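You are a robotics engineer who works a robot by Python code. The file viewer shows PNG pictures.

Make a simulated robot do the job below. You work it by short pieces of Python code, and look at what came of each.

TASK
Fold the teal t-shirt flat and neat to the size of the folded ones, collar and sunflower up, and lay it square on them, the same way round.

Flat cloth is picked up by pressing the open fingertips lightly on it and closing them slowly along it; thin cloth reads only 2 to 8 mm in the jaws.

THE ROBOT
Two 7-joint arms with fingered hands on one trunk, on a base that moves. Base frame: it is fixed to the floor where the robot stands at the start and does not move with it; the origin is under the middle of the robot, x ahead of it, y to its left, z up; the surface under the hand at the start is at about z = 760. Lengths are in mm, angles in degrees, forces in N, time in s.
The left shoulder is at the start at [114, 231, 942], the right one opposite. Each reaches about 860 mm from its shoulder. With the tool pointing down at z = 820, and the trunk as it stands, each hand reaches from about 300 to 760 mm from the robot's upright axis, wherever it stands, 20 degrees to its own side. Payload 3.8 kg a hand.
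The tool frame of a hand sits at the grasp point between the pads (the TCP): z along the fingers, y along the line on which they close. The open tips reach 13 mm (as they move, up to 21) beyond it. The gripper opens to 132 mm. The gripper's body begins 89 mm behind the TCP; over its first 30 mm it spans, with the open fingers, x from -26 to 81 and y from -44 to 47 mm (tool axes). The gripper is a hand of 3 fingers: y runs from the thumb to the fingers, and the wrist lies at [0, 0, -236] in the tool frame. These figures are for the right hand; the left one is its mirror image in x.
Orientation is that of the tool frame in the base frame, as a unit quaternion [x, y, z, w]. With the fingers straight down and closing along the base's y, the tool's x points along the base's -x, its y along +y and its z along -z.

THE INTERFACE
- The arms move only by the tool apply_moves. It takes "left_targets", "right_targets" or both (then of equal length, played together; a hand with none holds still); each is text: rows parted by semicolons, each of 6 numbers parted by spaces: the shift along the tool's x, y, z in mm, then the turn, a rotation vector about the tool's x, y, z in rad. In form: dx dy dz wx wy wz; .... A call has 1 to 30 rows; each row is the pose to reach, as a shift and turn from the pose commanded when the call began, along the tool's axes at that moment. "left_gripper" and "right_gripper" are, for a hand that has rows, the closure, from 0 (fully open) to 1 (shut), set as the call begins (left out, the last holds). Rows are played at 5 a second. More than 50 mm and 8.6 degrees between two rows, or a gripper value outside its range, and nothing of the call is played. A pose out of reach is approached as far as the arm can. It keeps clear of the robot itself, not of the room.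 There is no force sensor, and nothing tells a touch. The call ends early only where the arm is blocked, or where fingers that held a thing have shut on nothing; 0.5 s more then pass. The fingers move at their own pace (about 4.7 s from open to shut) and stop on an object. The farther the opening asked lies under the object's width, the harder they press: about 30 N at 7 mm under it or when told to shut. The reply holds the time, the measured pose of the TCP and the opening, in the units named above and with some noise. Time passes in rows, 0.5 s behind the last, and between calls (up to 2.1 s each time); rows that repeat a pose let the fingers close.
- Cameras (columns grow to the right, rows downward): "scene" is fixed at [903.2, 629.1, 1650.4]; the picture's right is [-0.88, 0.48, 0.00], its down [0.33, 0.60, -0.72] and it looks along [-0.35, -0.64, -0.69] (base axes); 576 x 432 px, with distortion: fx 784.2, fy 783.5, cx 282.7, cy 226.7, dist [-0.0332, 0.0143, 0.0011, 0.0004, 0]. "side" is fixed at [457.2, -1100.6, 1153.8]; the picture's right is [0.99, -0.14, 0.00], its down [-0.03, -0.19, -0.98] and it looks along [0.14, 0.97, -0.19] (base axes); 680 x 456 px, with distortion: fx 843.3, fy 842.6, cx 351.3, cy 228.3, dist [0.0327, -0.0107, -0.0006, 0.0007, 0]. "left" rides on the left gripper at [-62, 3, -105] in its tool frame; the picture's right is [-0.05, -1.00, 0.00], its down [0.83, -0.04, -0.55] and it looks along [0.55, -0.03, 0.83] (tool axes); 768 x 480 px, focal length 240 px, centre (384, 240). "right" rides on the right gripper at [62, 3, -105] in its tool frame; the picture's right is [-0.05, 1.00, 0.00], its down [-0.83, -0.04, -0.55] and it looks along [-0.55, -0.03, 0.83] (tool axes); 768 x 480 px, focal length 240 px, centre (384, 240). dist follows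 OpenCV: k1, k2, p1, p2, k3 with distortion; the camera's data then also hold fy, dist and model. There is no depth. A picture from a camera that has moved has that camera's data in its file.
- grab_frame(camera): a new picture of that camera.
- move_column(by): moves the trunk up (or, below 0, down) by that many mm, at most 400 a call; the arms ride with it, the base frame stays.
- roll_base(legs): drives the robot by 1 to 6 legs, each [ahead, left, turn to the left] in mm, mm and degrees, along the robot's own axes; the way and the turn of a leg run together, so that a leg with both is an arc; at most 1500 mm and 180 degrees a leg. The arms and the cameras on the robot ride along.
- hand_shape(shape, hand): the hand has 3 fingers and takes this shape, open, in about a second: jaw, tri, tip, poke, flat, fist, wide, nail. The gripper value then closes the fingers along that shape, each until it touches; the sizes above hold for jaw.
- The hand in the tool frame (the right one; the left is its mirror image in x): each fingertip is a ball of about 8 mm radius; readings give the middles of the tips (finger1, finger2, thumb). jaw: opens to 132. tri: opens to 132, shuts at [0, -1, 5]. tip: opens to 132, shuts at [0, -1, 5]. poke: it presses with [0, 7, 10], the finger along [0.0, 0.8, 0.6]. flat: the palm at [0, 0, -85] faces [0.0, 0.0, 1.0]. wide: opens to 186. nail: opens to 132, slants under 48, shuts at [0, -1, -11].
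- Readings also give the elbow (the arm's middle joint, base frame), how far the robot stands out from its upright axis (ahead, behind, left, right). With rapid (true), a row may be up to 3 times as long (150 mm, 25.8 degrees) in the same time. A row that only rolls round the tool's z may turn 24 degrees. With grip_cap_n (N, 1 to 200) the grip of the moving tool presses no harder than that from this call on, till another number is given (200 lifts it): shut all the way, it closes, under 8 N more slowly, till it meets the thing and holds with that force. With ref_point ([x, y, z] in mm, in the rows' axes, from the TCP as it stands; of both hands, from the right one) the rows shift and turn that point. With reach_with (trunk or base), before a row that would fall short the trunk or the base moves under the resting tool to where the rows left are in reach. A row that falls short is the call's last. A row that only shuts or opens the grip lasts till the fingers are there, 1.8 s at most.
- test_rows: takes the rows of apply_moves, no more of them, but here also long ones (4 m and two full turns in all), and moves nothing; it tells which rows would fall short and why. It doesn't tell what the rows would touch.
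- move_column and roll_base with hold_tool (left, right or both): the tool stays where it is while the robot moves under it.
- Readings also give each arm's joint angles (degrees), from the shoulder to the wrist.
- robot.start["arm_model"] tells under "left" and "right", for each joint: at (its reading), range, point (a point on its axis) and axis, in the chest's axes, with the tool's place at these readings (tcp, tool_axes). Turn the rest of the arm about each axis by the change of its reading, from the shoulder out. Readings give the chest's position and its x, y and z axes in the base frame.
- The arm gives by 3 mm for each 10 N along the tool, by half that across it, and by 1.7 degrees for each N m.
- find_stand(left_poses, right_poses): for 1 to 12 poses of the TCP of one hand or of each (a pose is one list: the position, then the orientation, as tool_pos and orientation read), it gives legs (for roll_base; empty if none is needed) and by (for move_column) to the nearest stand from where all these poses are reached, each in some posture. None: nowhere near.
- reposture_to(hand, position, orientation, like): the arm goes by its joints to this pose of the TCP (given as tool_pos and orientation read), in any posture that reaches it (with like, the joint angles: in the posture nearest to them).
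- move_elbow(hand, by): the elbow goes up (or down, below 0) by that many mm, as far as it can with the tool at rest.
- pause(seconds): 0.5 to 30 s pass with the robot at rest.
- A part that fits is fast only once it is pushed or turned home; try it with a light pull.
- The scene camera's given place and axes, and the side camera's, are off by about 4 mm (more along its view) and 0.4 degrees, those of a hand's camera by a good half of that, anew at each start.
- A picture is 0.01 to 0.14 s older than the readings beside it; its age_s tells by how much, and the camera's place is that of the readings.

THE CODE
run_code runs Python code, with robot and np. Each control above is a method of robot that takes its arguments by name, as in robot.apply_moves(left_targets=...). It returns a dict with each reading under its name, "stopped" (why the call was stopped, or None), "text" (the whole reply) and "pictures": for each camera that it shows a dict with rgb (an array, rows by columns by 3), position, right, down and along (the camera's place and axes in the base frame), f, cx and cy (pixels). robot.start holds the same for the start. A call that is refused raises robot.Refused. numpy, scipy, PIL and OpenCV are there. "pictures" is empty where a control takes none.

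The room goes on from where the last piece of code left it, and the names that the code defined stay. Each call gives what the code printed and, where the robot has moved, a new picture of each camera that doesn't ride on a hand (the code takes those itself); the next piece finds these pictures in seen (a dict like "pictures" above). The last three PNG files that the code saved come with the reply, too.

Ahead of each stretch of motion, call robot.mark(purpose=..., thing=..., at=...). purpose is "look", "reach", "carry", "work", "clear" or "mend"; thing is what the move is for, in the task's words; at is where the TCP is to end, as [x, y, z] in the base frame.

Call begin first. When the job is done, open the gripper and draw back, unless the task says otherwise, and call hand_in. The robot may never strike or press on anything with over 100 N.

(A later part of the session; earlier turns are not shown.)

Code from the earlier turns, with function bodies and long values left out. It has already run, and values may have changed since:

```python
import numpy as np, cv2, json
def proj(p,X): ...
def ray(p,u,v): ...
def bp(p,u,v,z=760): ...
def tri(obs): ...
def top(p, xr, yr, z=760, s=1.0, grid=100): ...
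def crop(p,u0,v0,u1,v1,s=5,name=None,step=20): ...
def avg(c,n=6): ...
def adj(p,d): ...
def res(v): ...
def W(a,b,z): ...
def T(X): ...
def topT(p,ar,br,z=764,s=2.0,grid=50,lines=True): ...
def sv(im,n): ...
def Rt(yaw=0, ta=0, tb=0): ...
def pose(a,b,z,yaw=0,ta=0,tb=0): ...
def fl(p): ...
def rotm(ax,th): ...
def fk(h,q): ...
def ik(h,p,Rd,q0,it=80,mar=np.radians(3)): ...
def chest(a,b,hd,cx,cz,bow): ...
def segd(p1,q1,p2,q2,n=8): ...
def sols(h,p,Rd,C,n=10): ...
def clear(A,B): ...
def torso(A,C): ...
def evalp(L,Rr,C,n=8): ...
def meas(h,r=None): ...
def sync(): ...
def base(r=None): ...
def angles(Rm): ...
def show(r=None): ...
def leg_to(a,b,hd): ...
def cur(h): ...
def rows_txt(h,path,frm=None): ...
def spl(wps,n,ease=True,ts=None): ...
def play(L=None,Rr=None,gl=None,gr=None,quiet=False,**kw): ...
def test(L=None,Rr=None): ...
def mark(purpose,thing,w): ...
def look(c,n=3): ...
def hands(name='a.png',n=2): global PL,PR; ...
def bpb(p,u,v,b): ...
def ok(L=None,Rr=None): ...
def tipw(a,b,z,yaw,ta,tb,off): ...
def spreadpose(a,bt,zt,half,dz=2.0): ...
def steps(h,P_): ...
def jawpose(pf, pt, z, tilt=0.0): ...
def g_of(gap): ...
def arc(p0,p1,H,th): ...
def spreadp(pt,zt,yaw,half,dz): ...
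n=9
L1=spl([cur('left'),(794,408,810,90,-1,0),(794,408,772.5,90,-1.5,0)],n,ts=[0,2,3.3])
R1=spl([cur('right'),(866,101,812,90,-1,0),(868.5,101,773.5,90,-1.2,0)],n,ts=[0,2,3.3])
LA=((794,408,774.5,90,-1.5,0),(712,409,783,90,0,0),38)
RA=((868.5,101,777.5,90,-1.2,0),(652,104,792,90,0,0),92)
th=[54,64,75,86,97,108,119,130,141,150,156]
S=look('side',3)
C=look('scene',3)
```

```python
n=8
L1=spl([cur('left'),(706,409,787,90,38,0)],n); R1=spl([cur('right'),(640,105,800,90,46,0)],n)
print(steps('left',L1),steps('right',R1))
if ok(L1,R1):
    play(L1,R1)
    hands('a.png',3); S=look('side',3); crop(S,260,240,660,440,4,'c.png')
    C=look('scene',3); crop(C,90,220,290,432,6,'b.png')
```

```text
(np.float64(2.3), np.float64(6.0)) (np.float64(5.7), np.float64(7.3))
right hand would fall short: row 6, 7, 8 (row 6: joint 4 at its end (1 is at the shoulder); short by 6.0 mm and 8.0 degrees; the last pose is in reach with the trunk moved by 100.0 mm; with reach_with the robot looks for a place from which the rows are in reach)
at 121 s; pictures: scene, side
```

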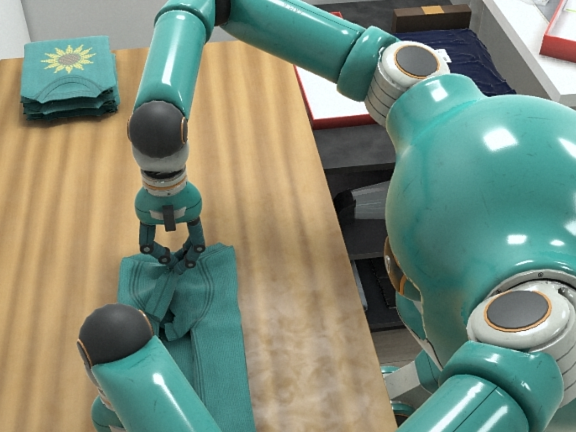

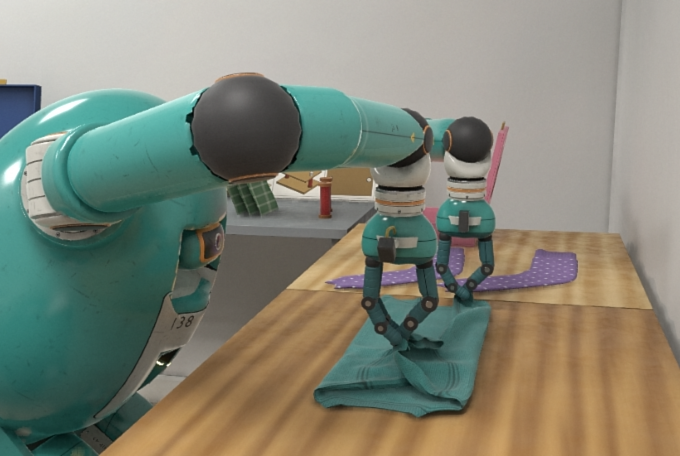

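```python
for ta,tb in [(40,-16),(35,-14),(30,-10),(26,0)]:
    R1=spl([cur('right'),(641,105,799,90,ta,tb)],n)
    if ok(L1,R1):
        print(ta,tb); play(L1,R1); break
hands('a.png',3); S=look('side',3); crop(S,260,240,660,440,4,'c.png')
C=look('scene',3); crop(C,90,220,290,432,6,'b.png')
```

```text
every row is in reach
40 -16
t 123.1 stopped None base [207.4 226.    0. ] chest [ 260.  227. 1010.] bow 32.0 [-309.0, 173.0]
  left [705.8 408.3 787. ] [90.2 38.2  0. ] err [-0.2 -0.7  0. ] gap 0.0 tips [[-12.4, 6.1, 5.2], [12.0, -2.3, 2.4], [-0.2, -0.2, 1.2]] 
     q [93.7, 75.2, -64.7, 141.2, -135.2, 86.8, 90.4] elb [520. 704. 990.]
  right [640.3 104.6 798.6] [ 90.2  40.1 -15.8] err [-0.7 -0.4 -0.4] gap 0.0 tips [[11.9, 0.7, 4.8], [-12.2, 1.3, 4.1], [0.1, -5.4, 2.7]] 
     q [132.8, 47.4, -101.6, 143.0, 59.9, -102.2, -54.4] elb [ 613.  -78. 1096.]
at 124 s; pictures: scene, side, a.png, c.png, b.png
```

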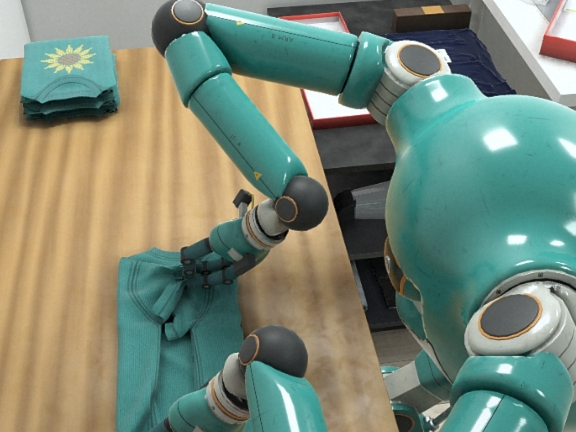

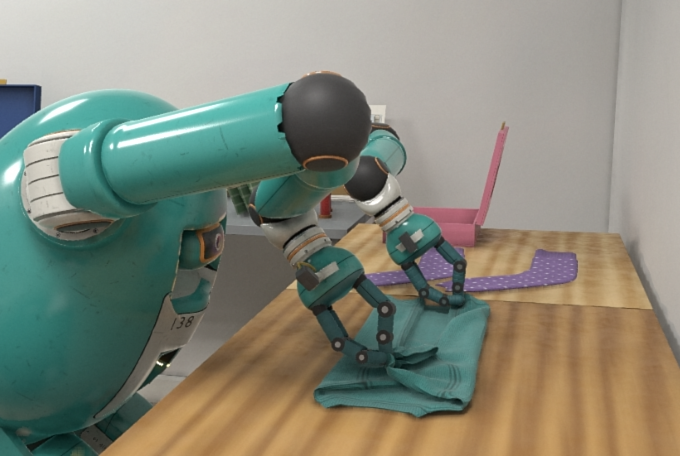

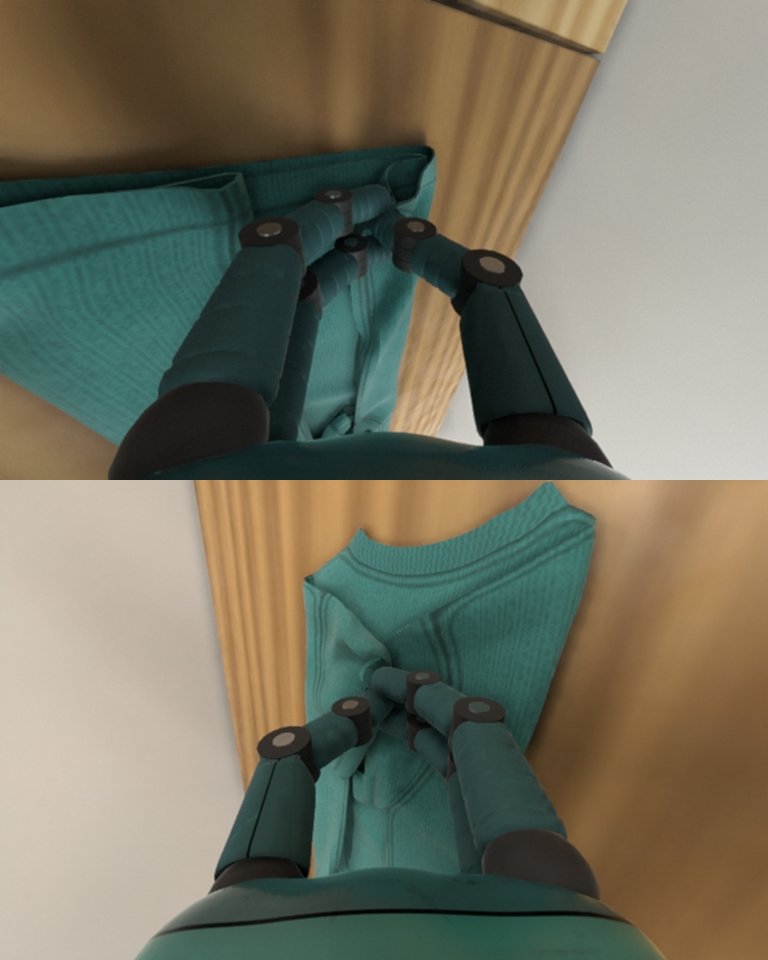

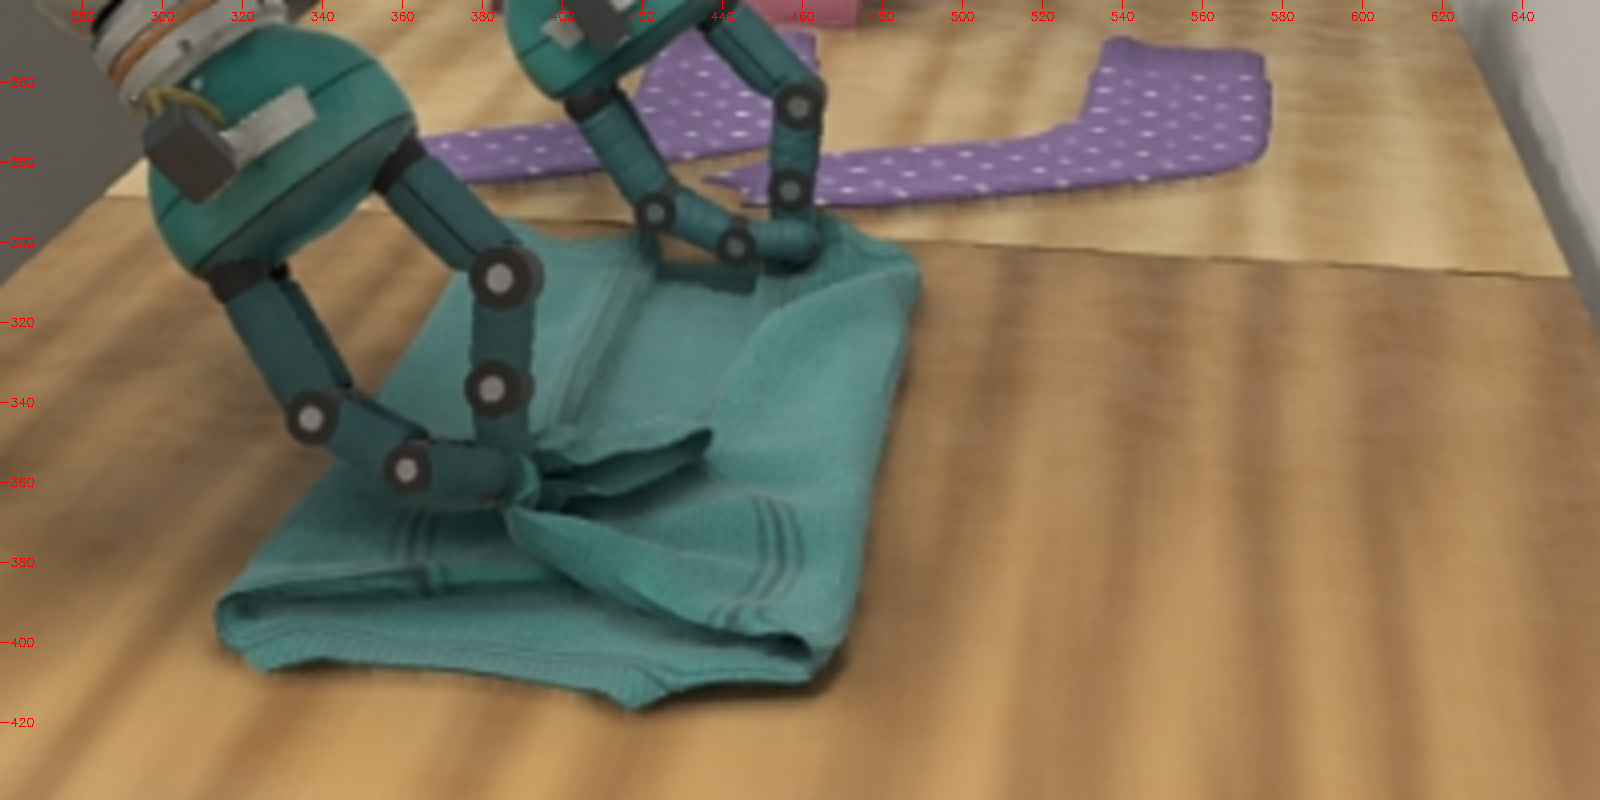

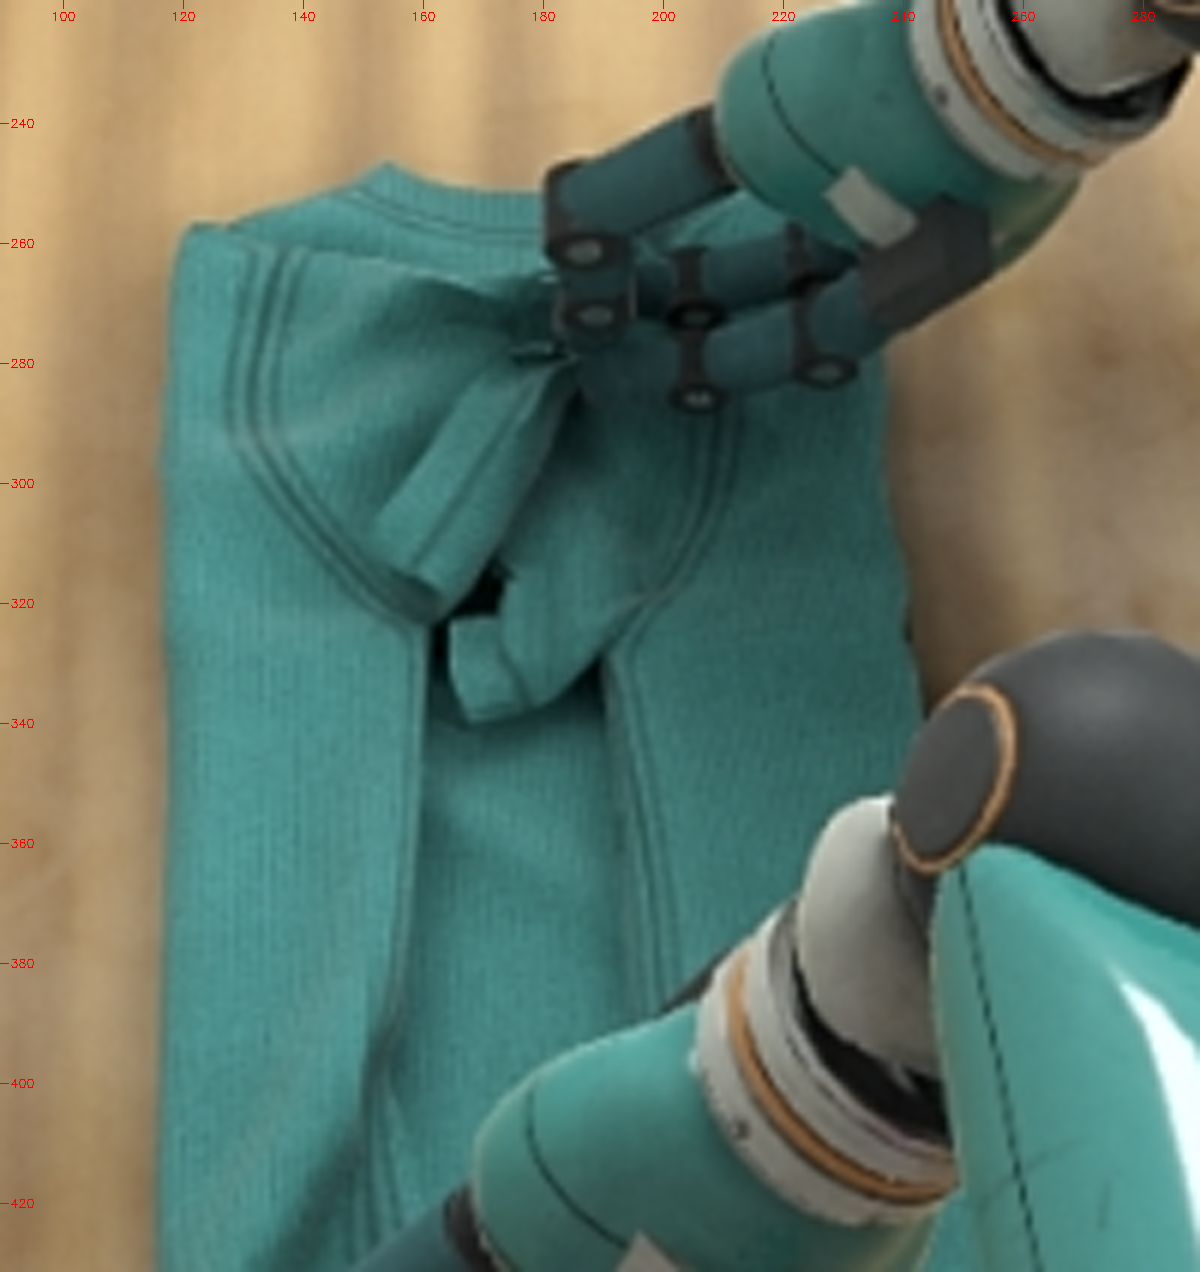

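```python
l=cur('left'); r_=cur('right'); n=11
L1=spl([l,l+[-2,0,5,0,0,0],l+[-16,0,14,0,-6,0],(680,410,860,90,12,0)],n,ts=[0,1.3,2.6,5])
R1=spl([r_,r_+[-1,0,5,0,-1,0],r_+[-16,3,14,0,-7,2],(612,115,870,90,10,-4)],n,ts=[0,1.3,2.6,5])
print(steps('left',L1),steps('right',R1))
if ok(L1,R1):
    mark('clear','far flap of the teal t-shirt',R1[-1])
    play(L1,R1,gl=g_of(22),gr=g_of(22))
    hands('a.png',3); S=look('side',3); crop(S,260,240,660,440,4,'c.png')
    C=look('scene',3); crop(C,90,220,290,432,6,'b.png')
```

```text
(np.float64(13.2), np.float64(4.2)) (np.float64(12.9), np.float64(5.3))
every row is in reach
t 126.3 stopped None base [207.4 226.    0. ] chest [ 260.  227. 1012.] bow 31.8 [-309.0, 173.0]
  left [679.8 409.4 860. ] [89.8 12.1 -0.1] err [-0.2 -0.6  0. ] gap 21.9 tips [[-11.9, 19.4, 4.9], [12.1, 18.3, 5.8], [0.3, -19.7, 4.3]] 
     q [107.5, 75.1, -56.4, 125.4, -90.6, 94.9, 75.2] elb [ 535.  689. 1045.]
  right [611.3 114.  870. ] [90.1  9.8 -4. ] err [-0.7 -1.   0. ] gap 23.0 tips [[12.1, 18.5, 4.8], [-12.7, 18.5, 5.2], [-0.2, -20.0, 4.3]] 
     q [138.6, 65.9, -86.0, 131.9, 100.1, -85.0, -85.4] elb [ 561. -165. 1143.]
at 126 s; pictures: scene, side, a.png, c.png, b.png
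```

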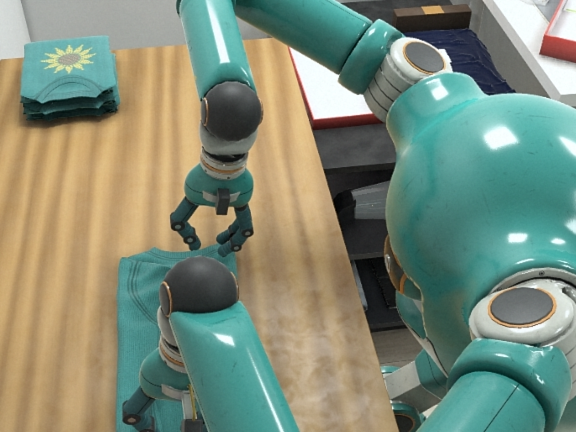

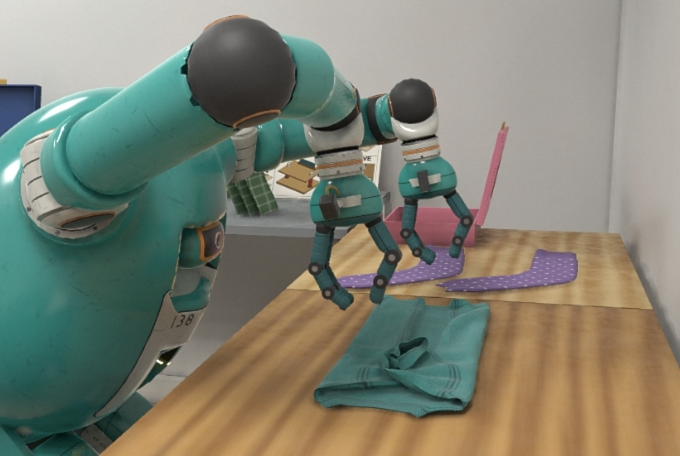

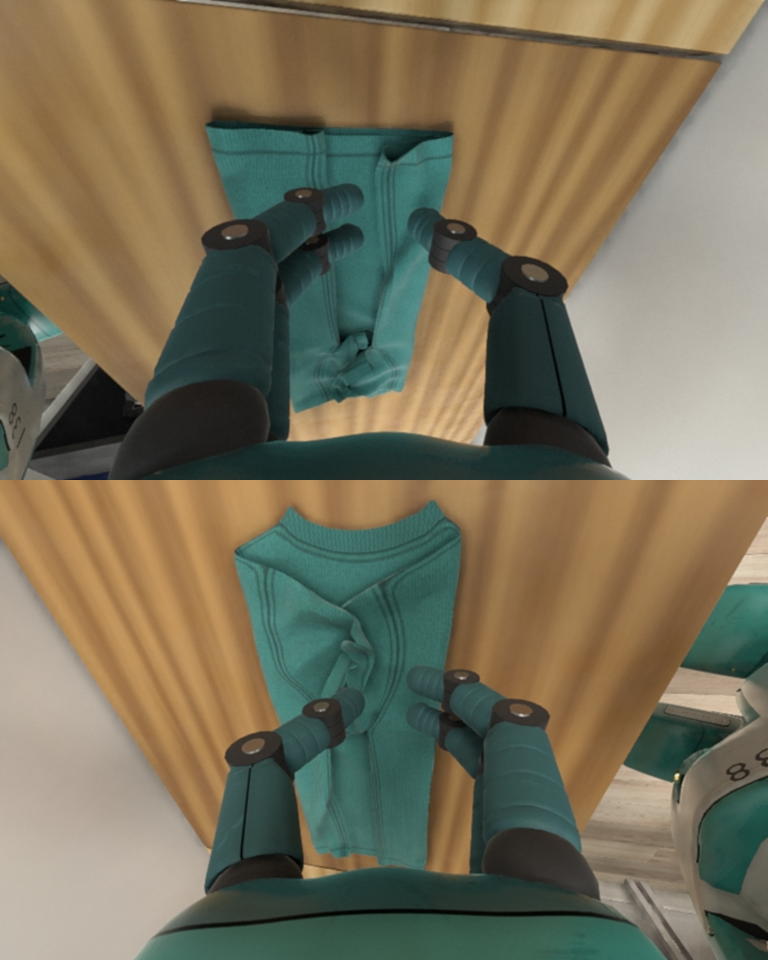

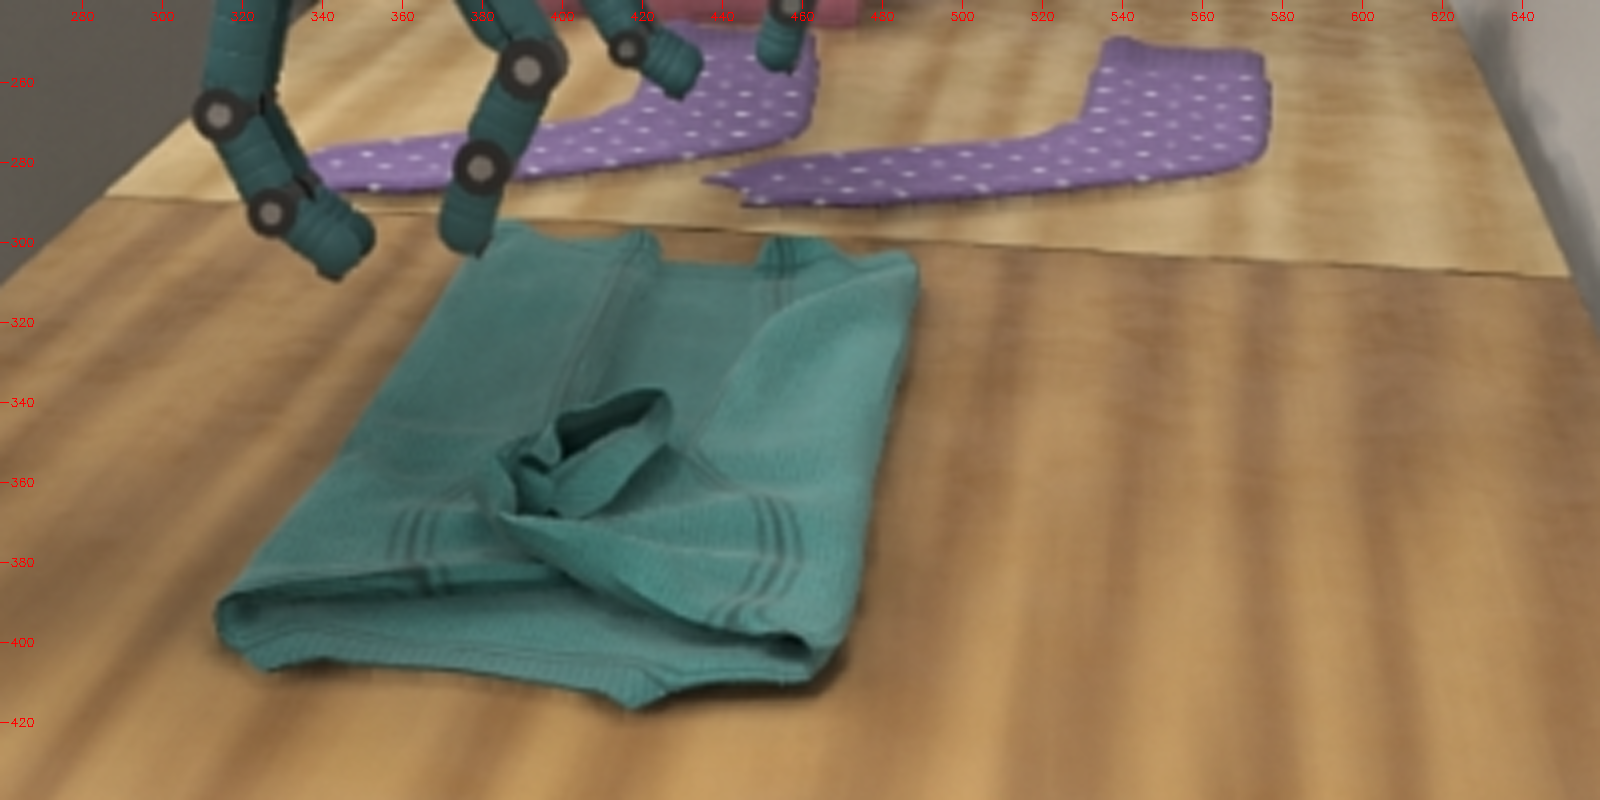

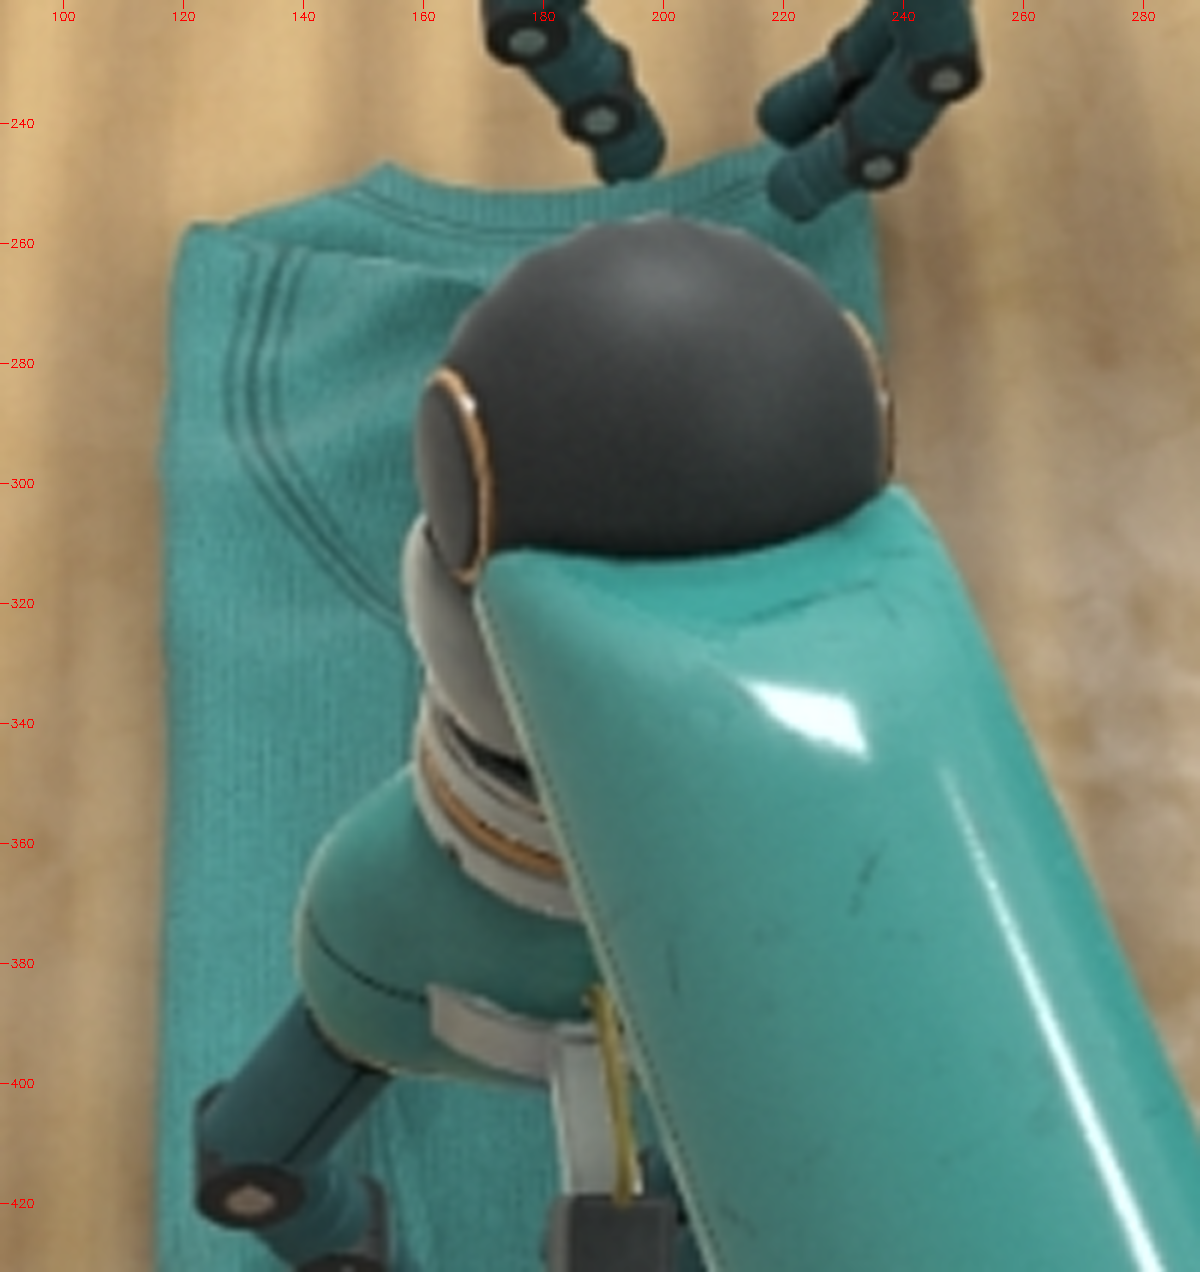

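```python
PL=look('left',5);PR=look('right',5);S=look('side',5)
sv(np.hstack([crop(PL,300,310,420,420,7,None,10),crop(PR,280,110,400,220,7,None,10)]),'a.png')
crop(S,360,320,480,410,10,'b.png',10)
sv(np.hstack([topT(PL,(540,800),(250,470),z=768,s=3),topT(PR,(540,800),(-20,250),z=775,s=3)]),'c.png')
```

```text
at 126 s; pictures: a.png, b.png, c.png
```

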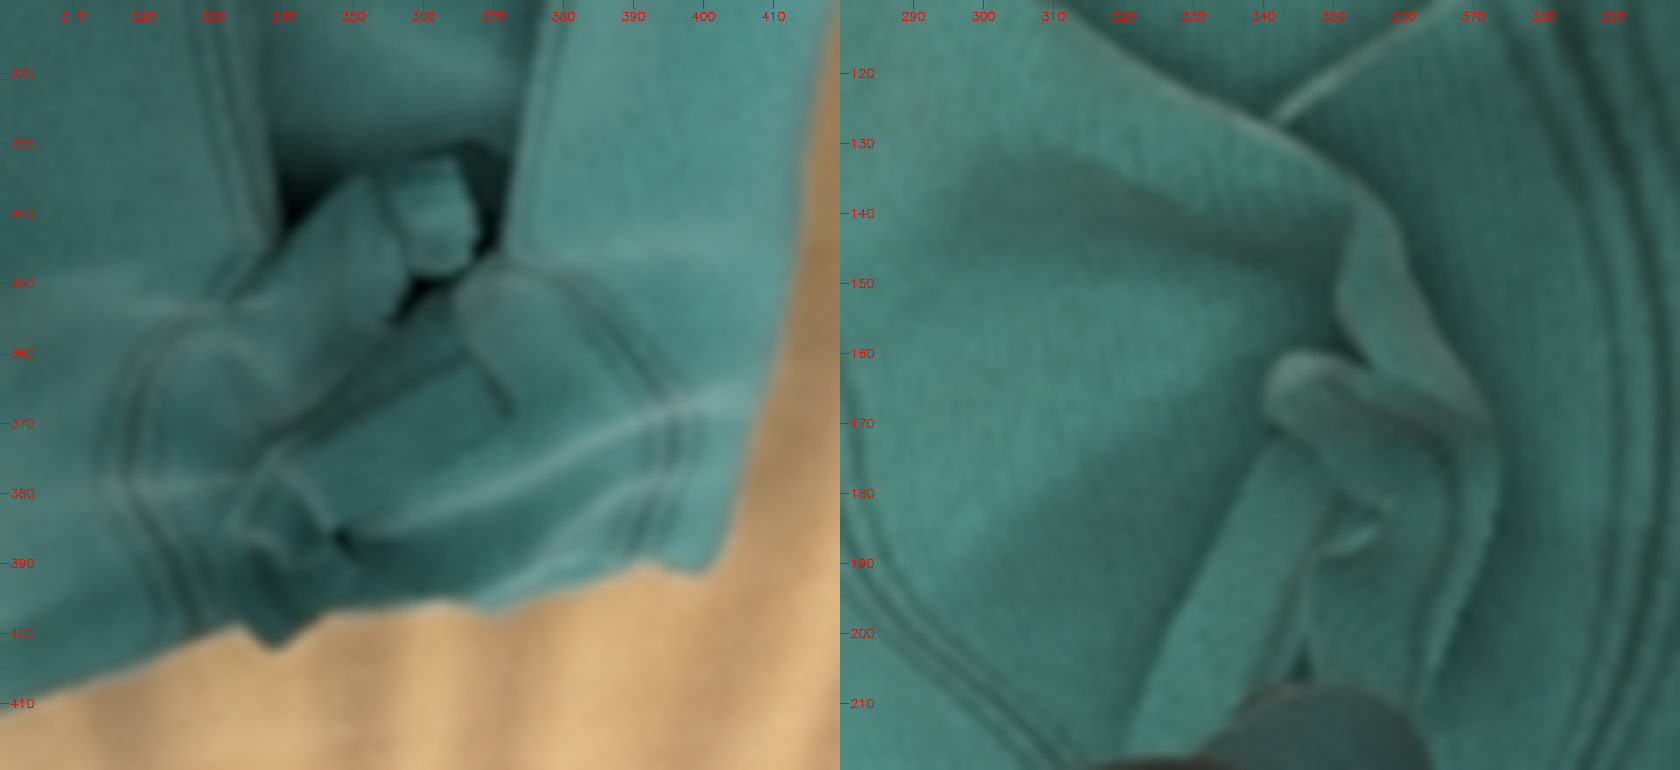

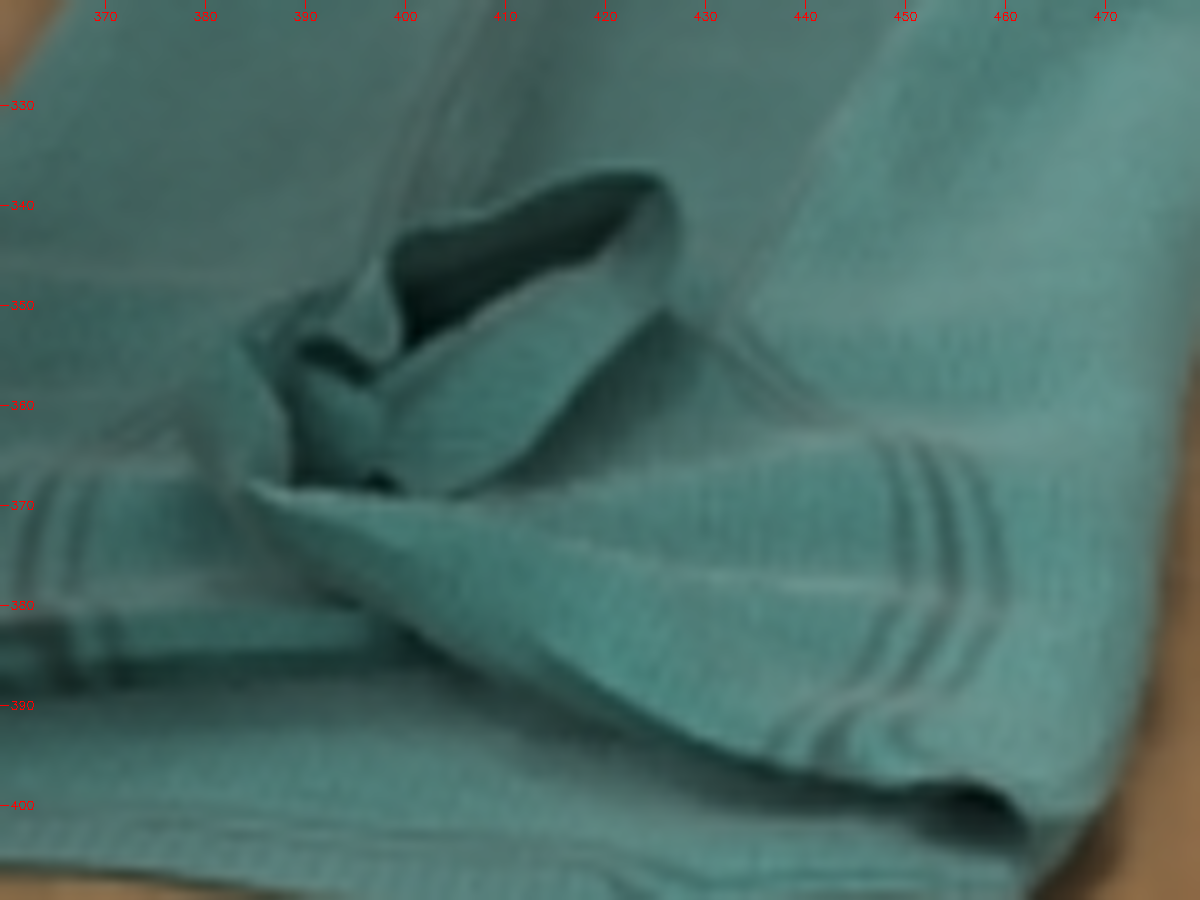

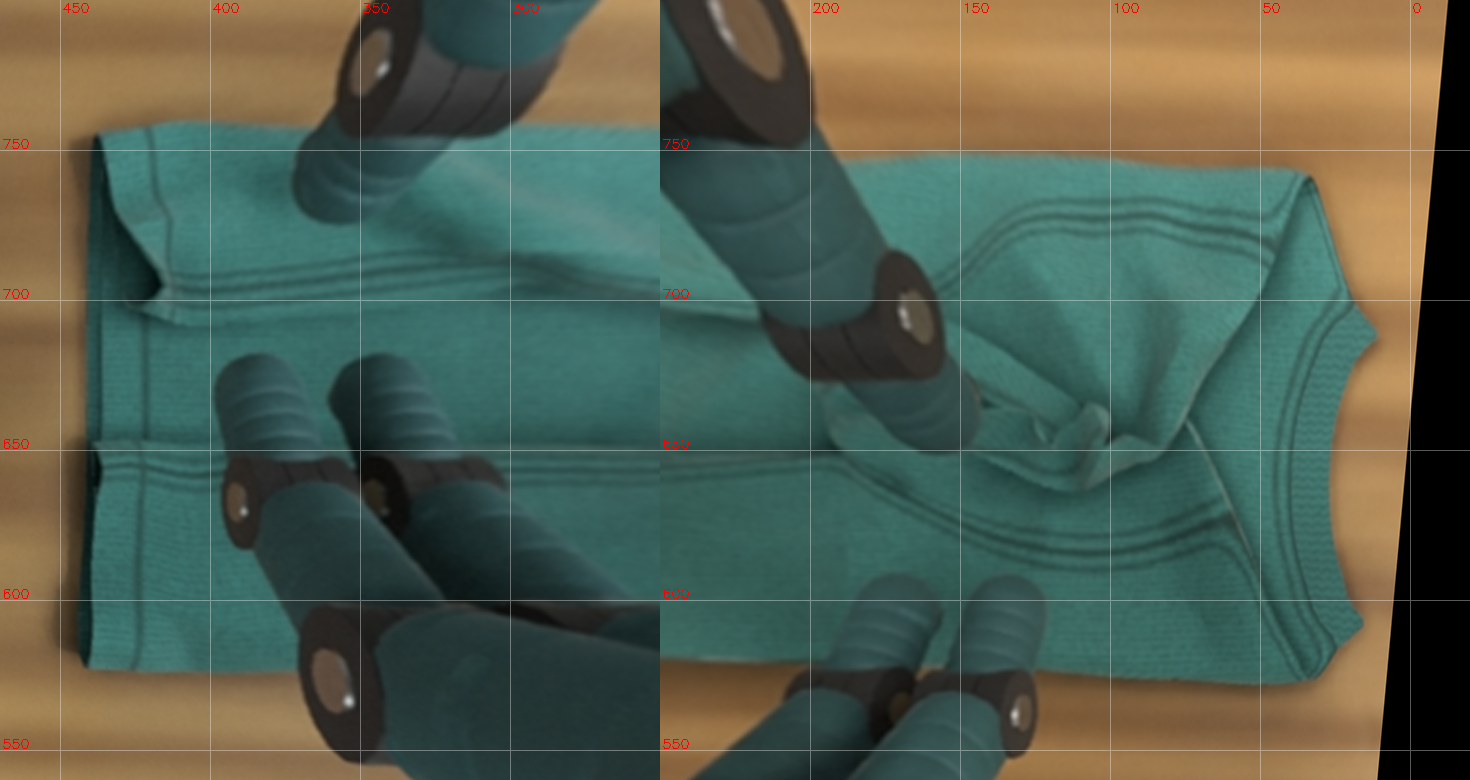

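```python
for nm,o in [('corner',[(S,425.5,337.5),(PL,372,368)]),('corner2',[(S,425.5,337.5),(PL,366,358)]),('armpit',[(S,431,350),(PL,371,347)]),('tipfold',[(S,384,354),(PR,372,172)]),('stub',[(S,396,359),(PR,342,163)]),('seam',[(S,385,368),(PR,354,138)]),('armhole',[(S,455,378),(PR,272,135)]),('nearcuff',[(S,383,367),(PL,318,378)])]:
    X,e=tri(o); print(nm,T(X).round(0),e)
```

```text
corner [689. 166. 801.] [array([-0.1,  0. ]), array([ 0., -0.])]
corner2 [684. 182. 796.] [array([-2. , -0.1]), array([ 2. , -0.6])]
armpit [693. 178. 780.] [array([-1.6, -0. ]), array([ 1.5, -0.4])]
tipfold [639. 108. 794.] [array([-4.7,  1.5]), array([-7.2,  2.6])]
stub [659. 100. 793.] [array([-1.6,  0.7]), array([-2.6,  1. ])]
seam [649.  82. 787.] [array([-1.5,  0.5]), array([-2.3,  0.9])]
armhole [729.  81. 778.] [array([-5. ,  3.4]), array([-7.9,  3.3])]
nearcuff [629. 125. 776.] [array([-9.1, -3.2]), array([ 8.4, -4.4])]
at 126 s; pictures: none, as the robot has not moved
```

```python
n=19
FO=(0,19,5)
L1=spl([cur('left'),tipw(725,300,840,25,3,-12,FO),tipw(735,268,805,2,0,-18,FO),tipw(735,265,769,0,0,-18,FO)],n,ts=[0,3.5,5,6])
R1=spl([cur('right'),(670,112,858,10,2,0),(692,115,825,-28,0,0),(692,116,797,-30,0,0)],n,ts=[0,3.6,5.4,6],ease=False)
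R2=spl([R1[-1],(665,131,796,-30,0,0),(642,144,794,-30,0,0),(634,148,783,-30,0,0)],9)
print(steps('left',L1),steps('right',R1))
if ok(np.r_[L1,[L1[-1]]*9],np.r_[R1,R2]):
    mark('work','smooth the far sleeve of the teal t-shirt',R2[-1])
    play(L1,R1,gr=g_of(40))
    hands('a.png',3); S=look('side',3); crop(S,260,240,660,440,4,'c.png')
```

```text
(np.float64(14.7), np.float64(7.6)) (np.float64(16.7), np.float64(8.3))
every row is in reach
t 130.6 stopped None base [207.4 226.    0. ] chest [ 260.  227. 1010.] bow 32.0 [-309.0, 173.0]
  left [735.2 247.9 781.6] [  0.2   0.  -17.9] err [ 0.2 -0.6  2. ] gap 21.9 tips [[-11.8, 17.8, 5.2], [11.4, 18.0, 5.0], [0.3, -19.7, 4.3]] 
     q [102.8, 49.7, -58.8, 97.9, -91.2, 82.1, -20.7] elb [603. 585. 965.]
  right [691.6 115.3 797.3] [-29.8  -0.3  -0.3] err [-0.4 -0.7  0.3] gap 40.2 tips [[11.7, 27.8, 5.1], [-12.1, 27.3, 4.9], [-0.3, -29.4, 4.8]] 
     q [133.1, 61.6, -97.4, 109.9, 103.1, -74.4, 13.0] elb [ 582. -151. 1109.]
at 131 s; pictures: scene, side, a.png, c.png
```

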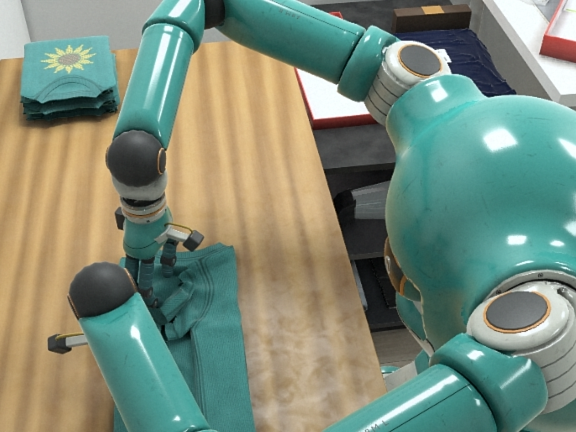

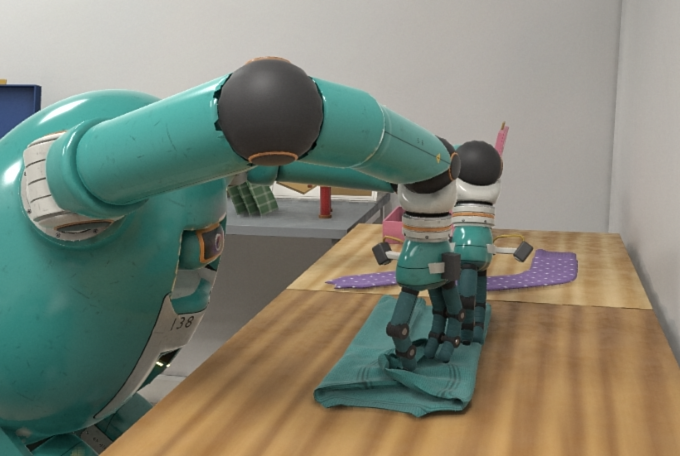

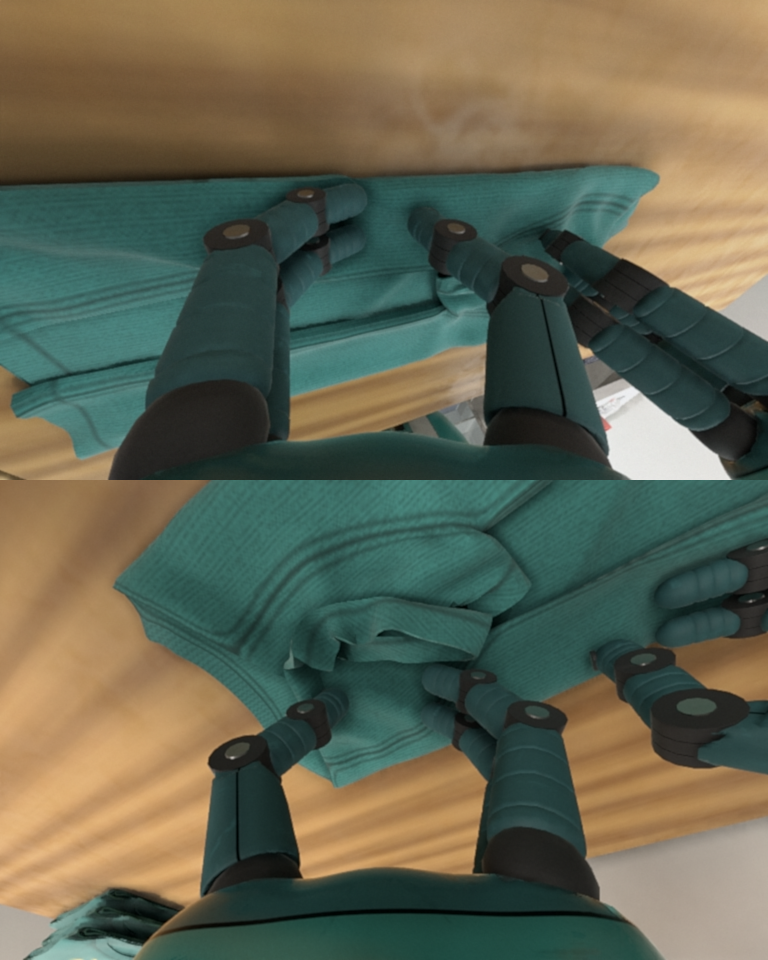

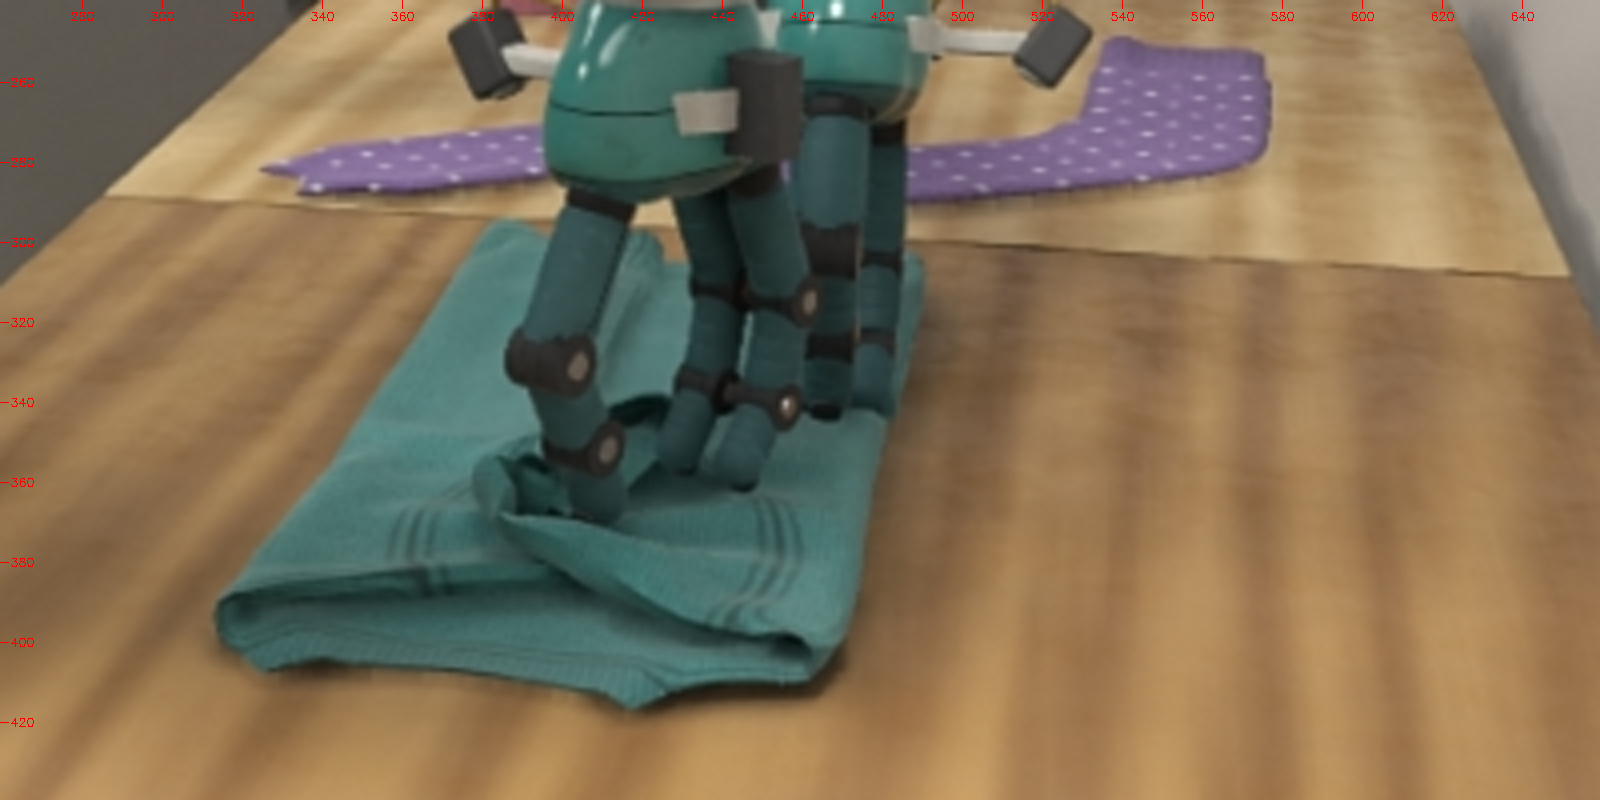

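```python
R2=spl([R1[-1],(665,131,795,-30,0,0),(645,142,793,-30,0,0)],7)
play(None,R2)
hands('a.png',3); S=look('side',3); crop(S,260,240,660,440,4,'c.png')
```

```text
t 132.4 stopped None base [207.4 226.    0. ] chest [ 260.  227. 1010.] bow 32.0 [-309.0, 173.0]
  left [735.2 247.2 782.5] [  0.2   0.  -17.9] err [ 0.2 -1.3  2.9] gap 21.4 tips [[-12.5, 18.3, 4.5], [11.2, 19.5, 6.6], [0.3, -19.7, 4.3]] 
     q [102.9, 49.7, -58.8, 97.9, -91.2, 82.1, -20.6] elb [603. 585. 965.]
  right [644.2 140.9 793.6] [-29.7  -0.2  -0.2] err [-0.8 -1.1  0.6] gap 40.2 tips [[11.7, 27.8, 5.1], [-12.1, 27.3, 4.9], [-0.3, -29.4, 4.8]] 
     q [134.8, 59.4, -97.6, 118.3, 101.8, -72.4, 23.6] elb [ 586. -139. 1115.]
at 132 s; pictures: scene, side, a.png, c.png
```

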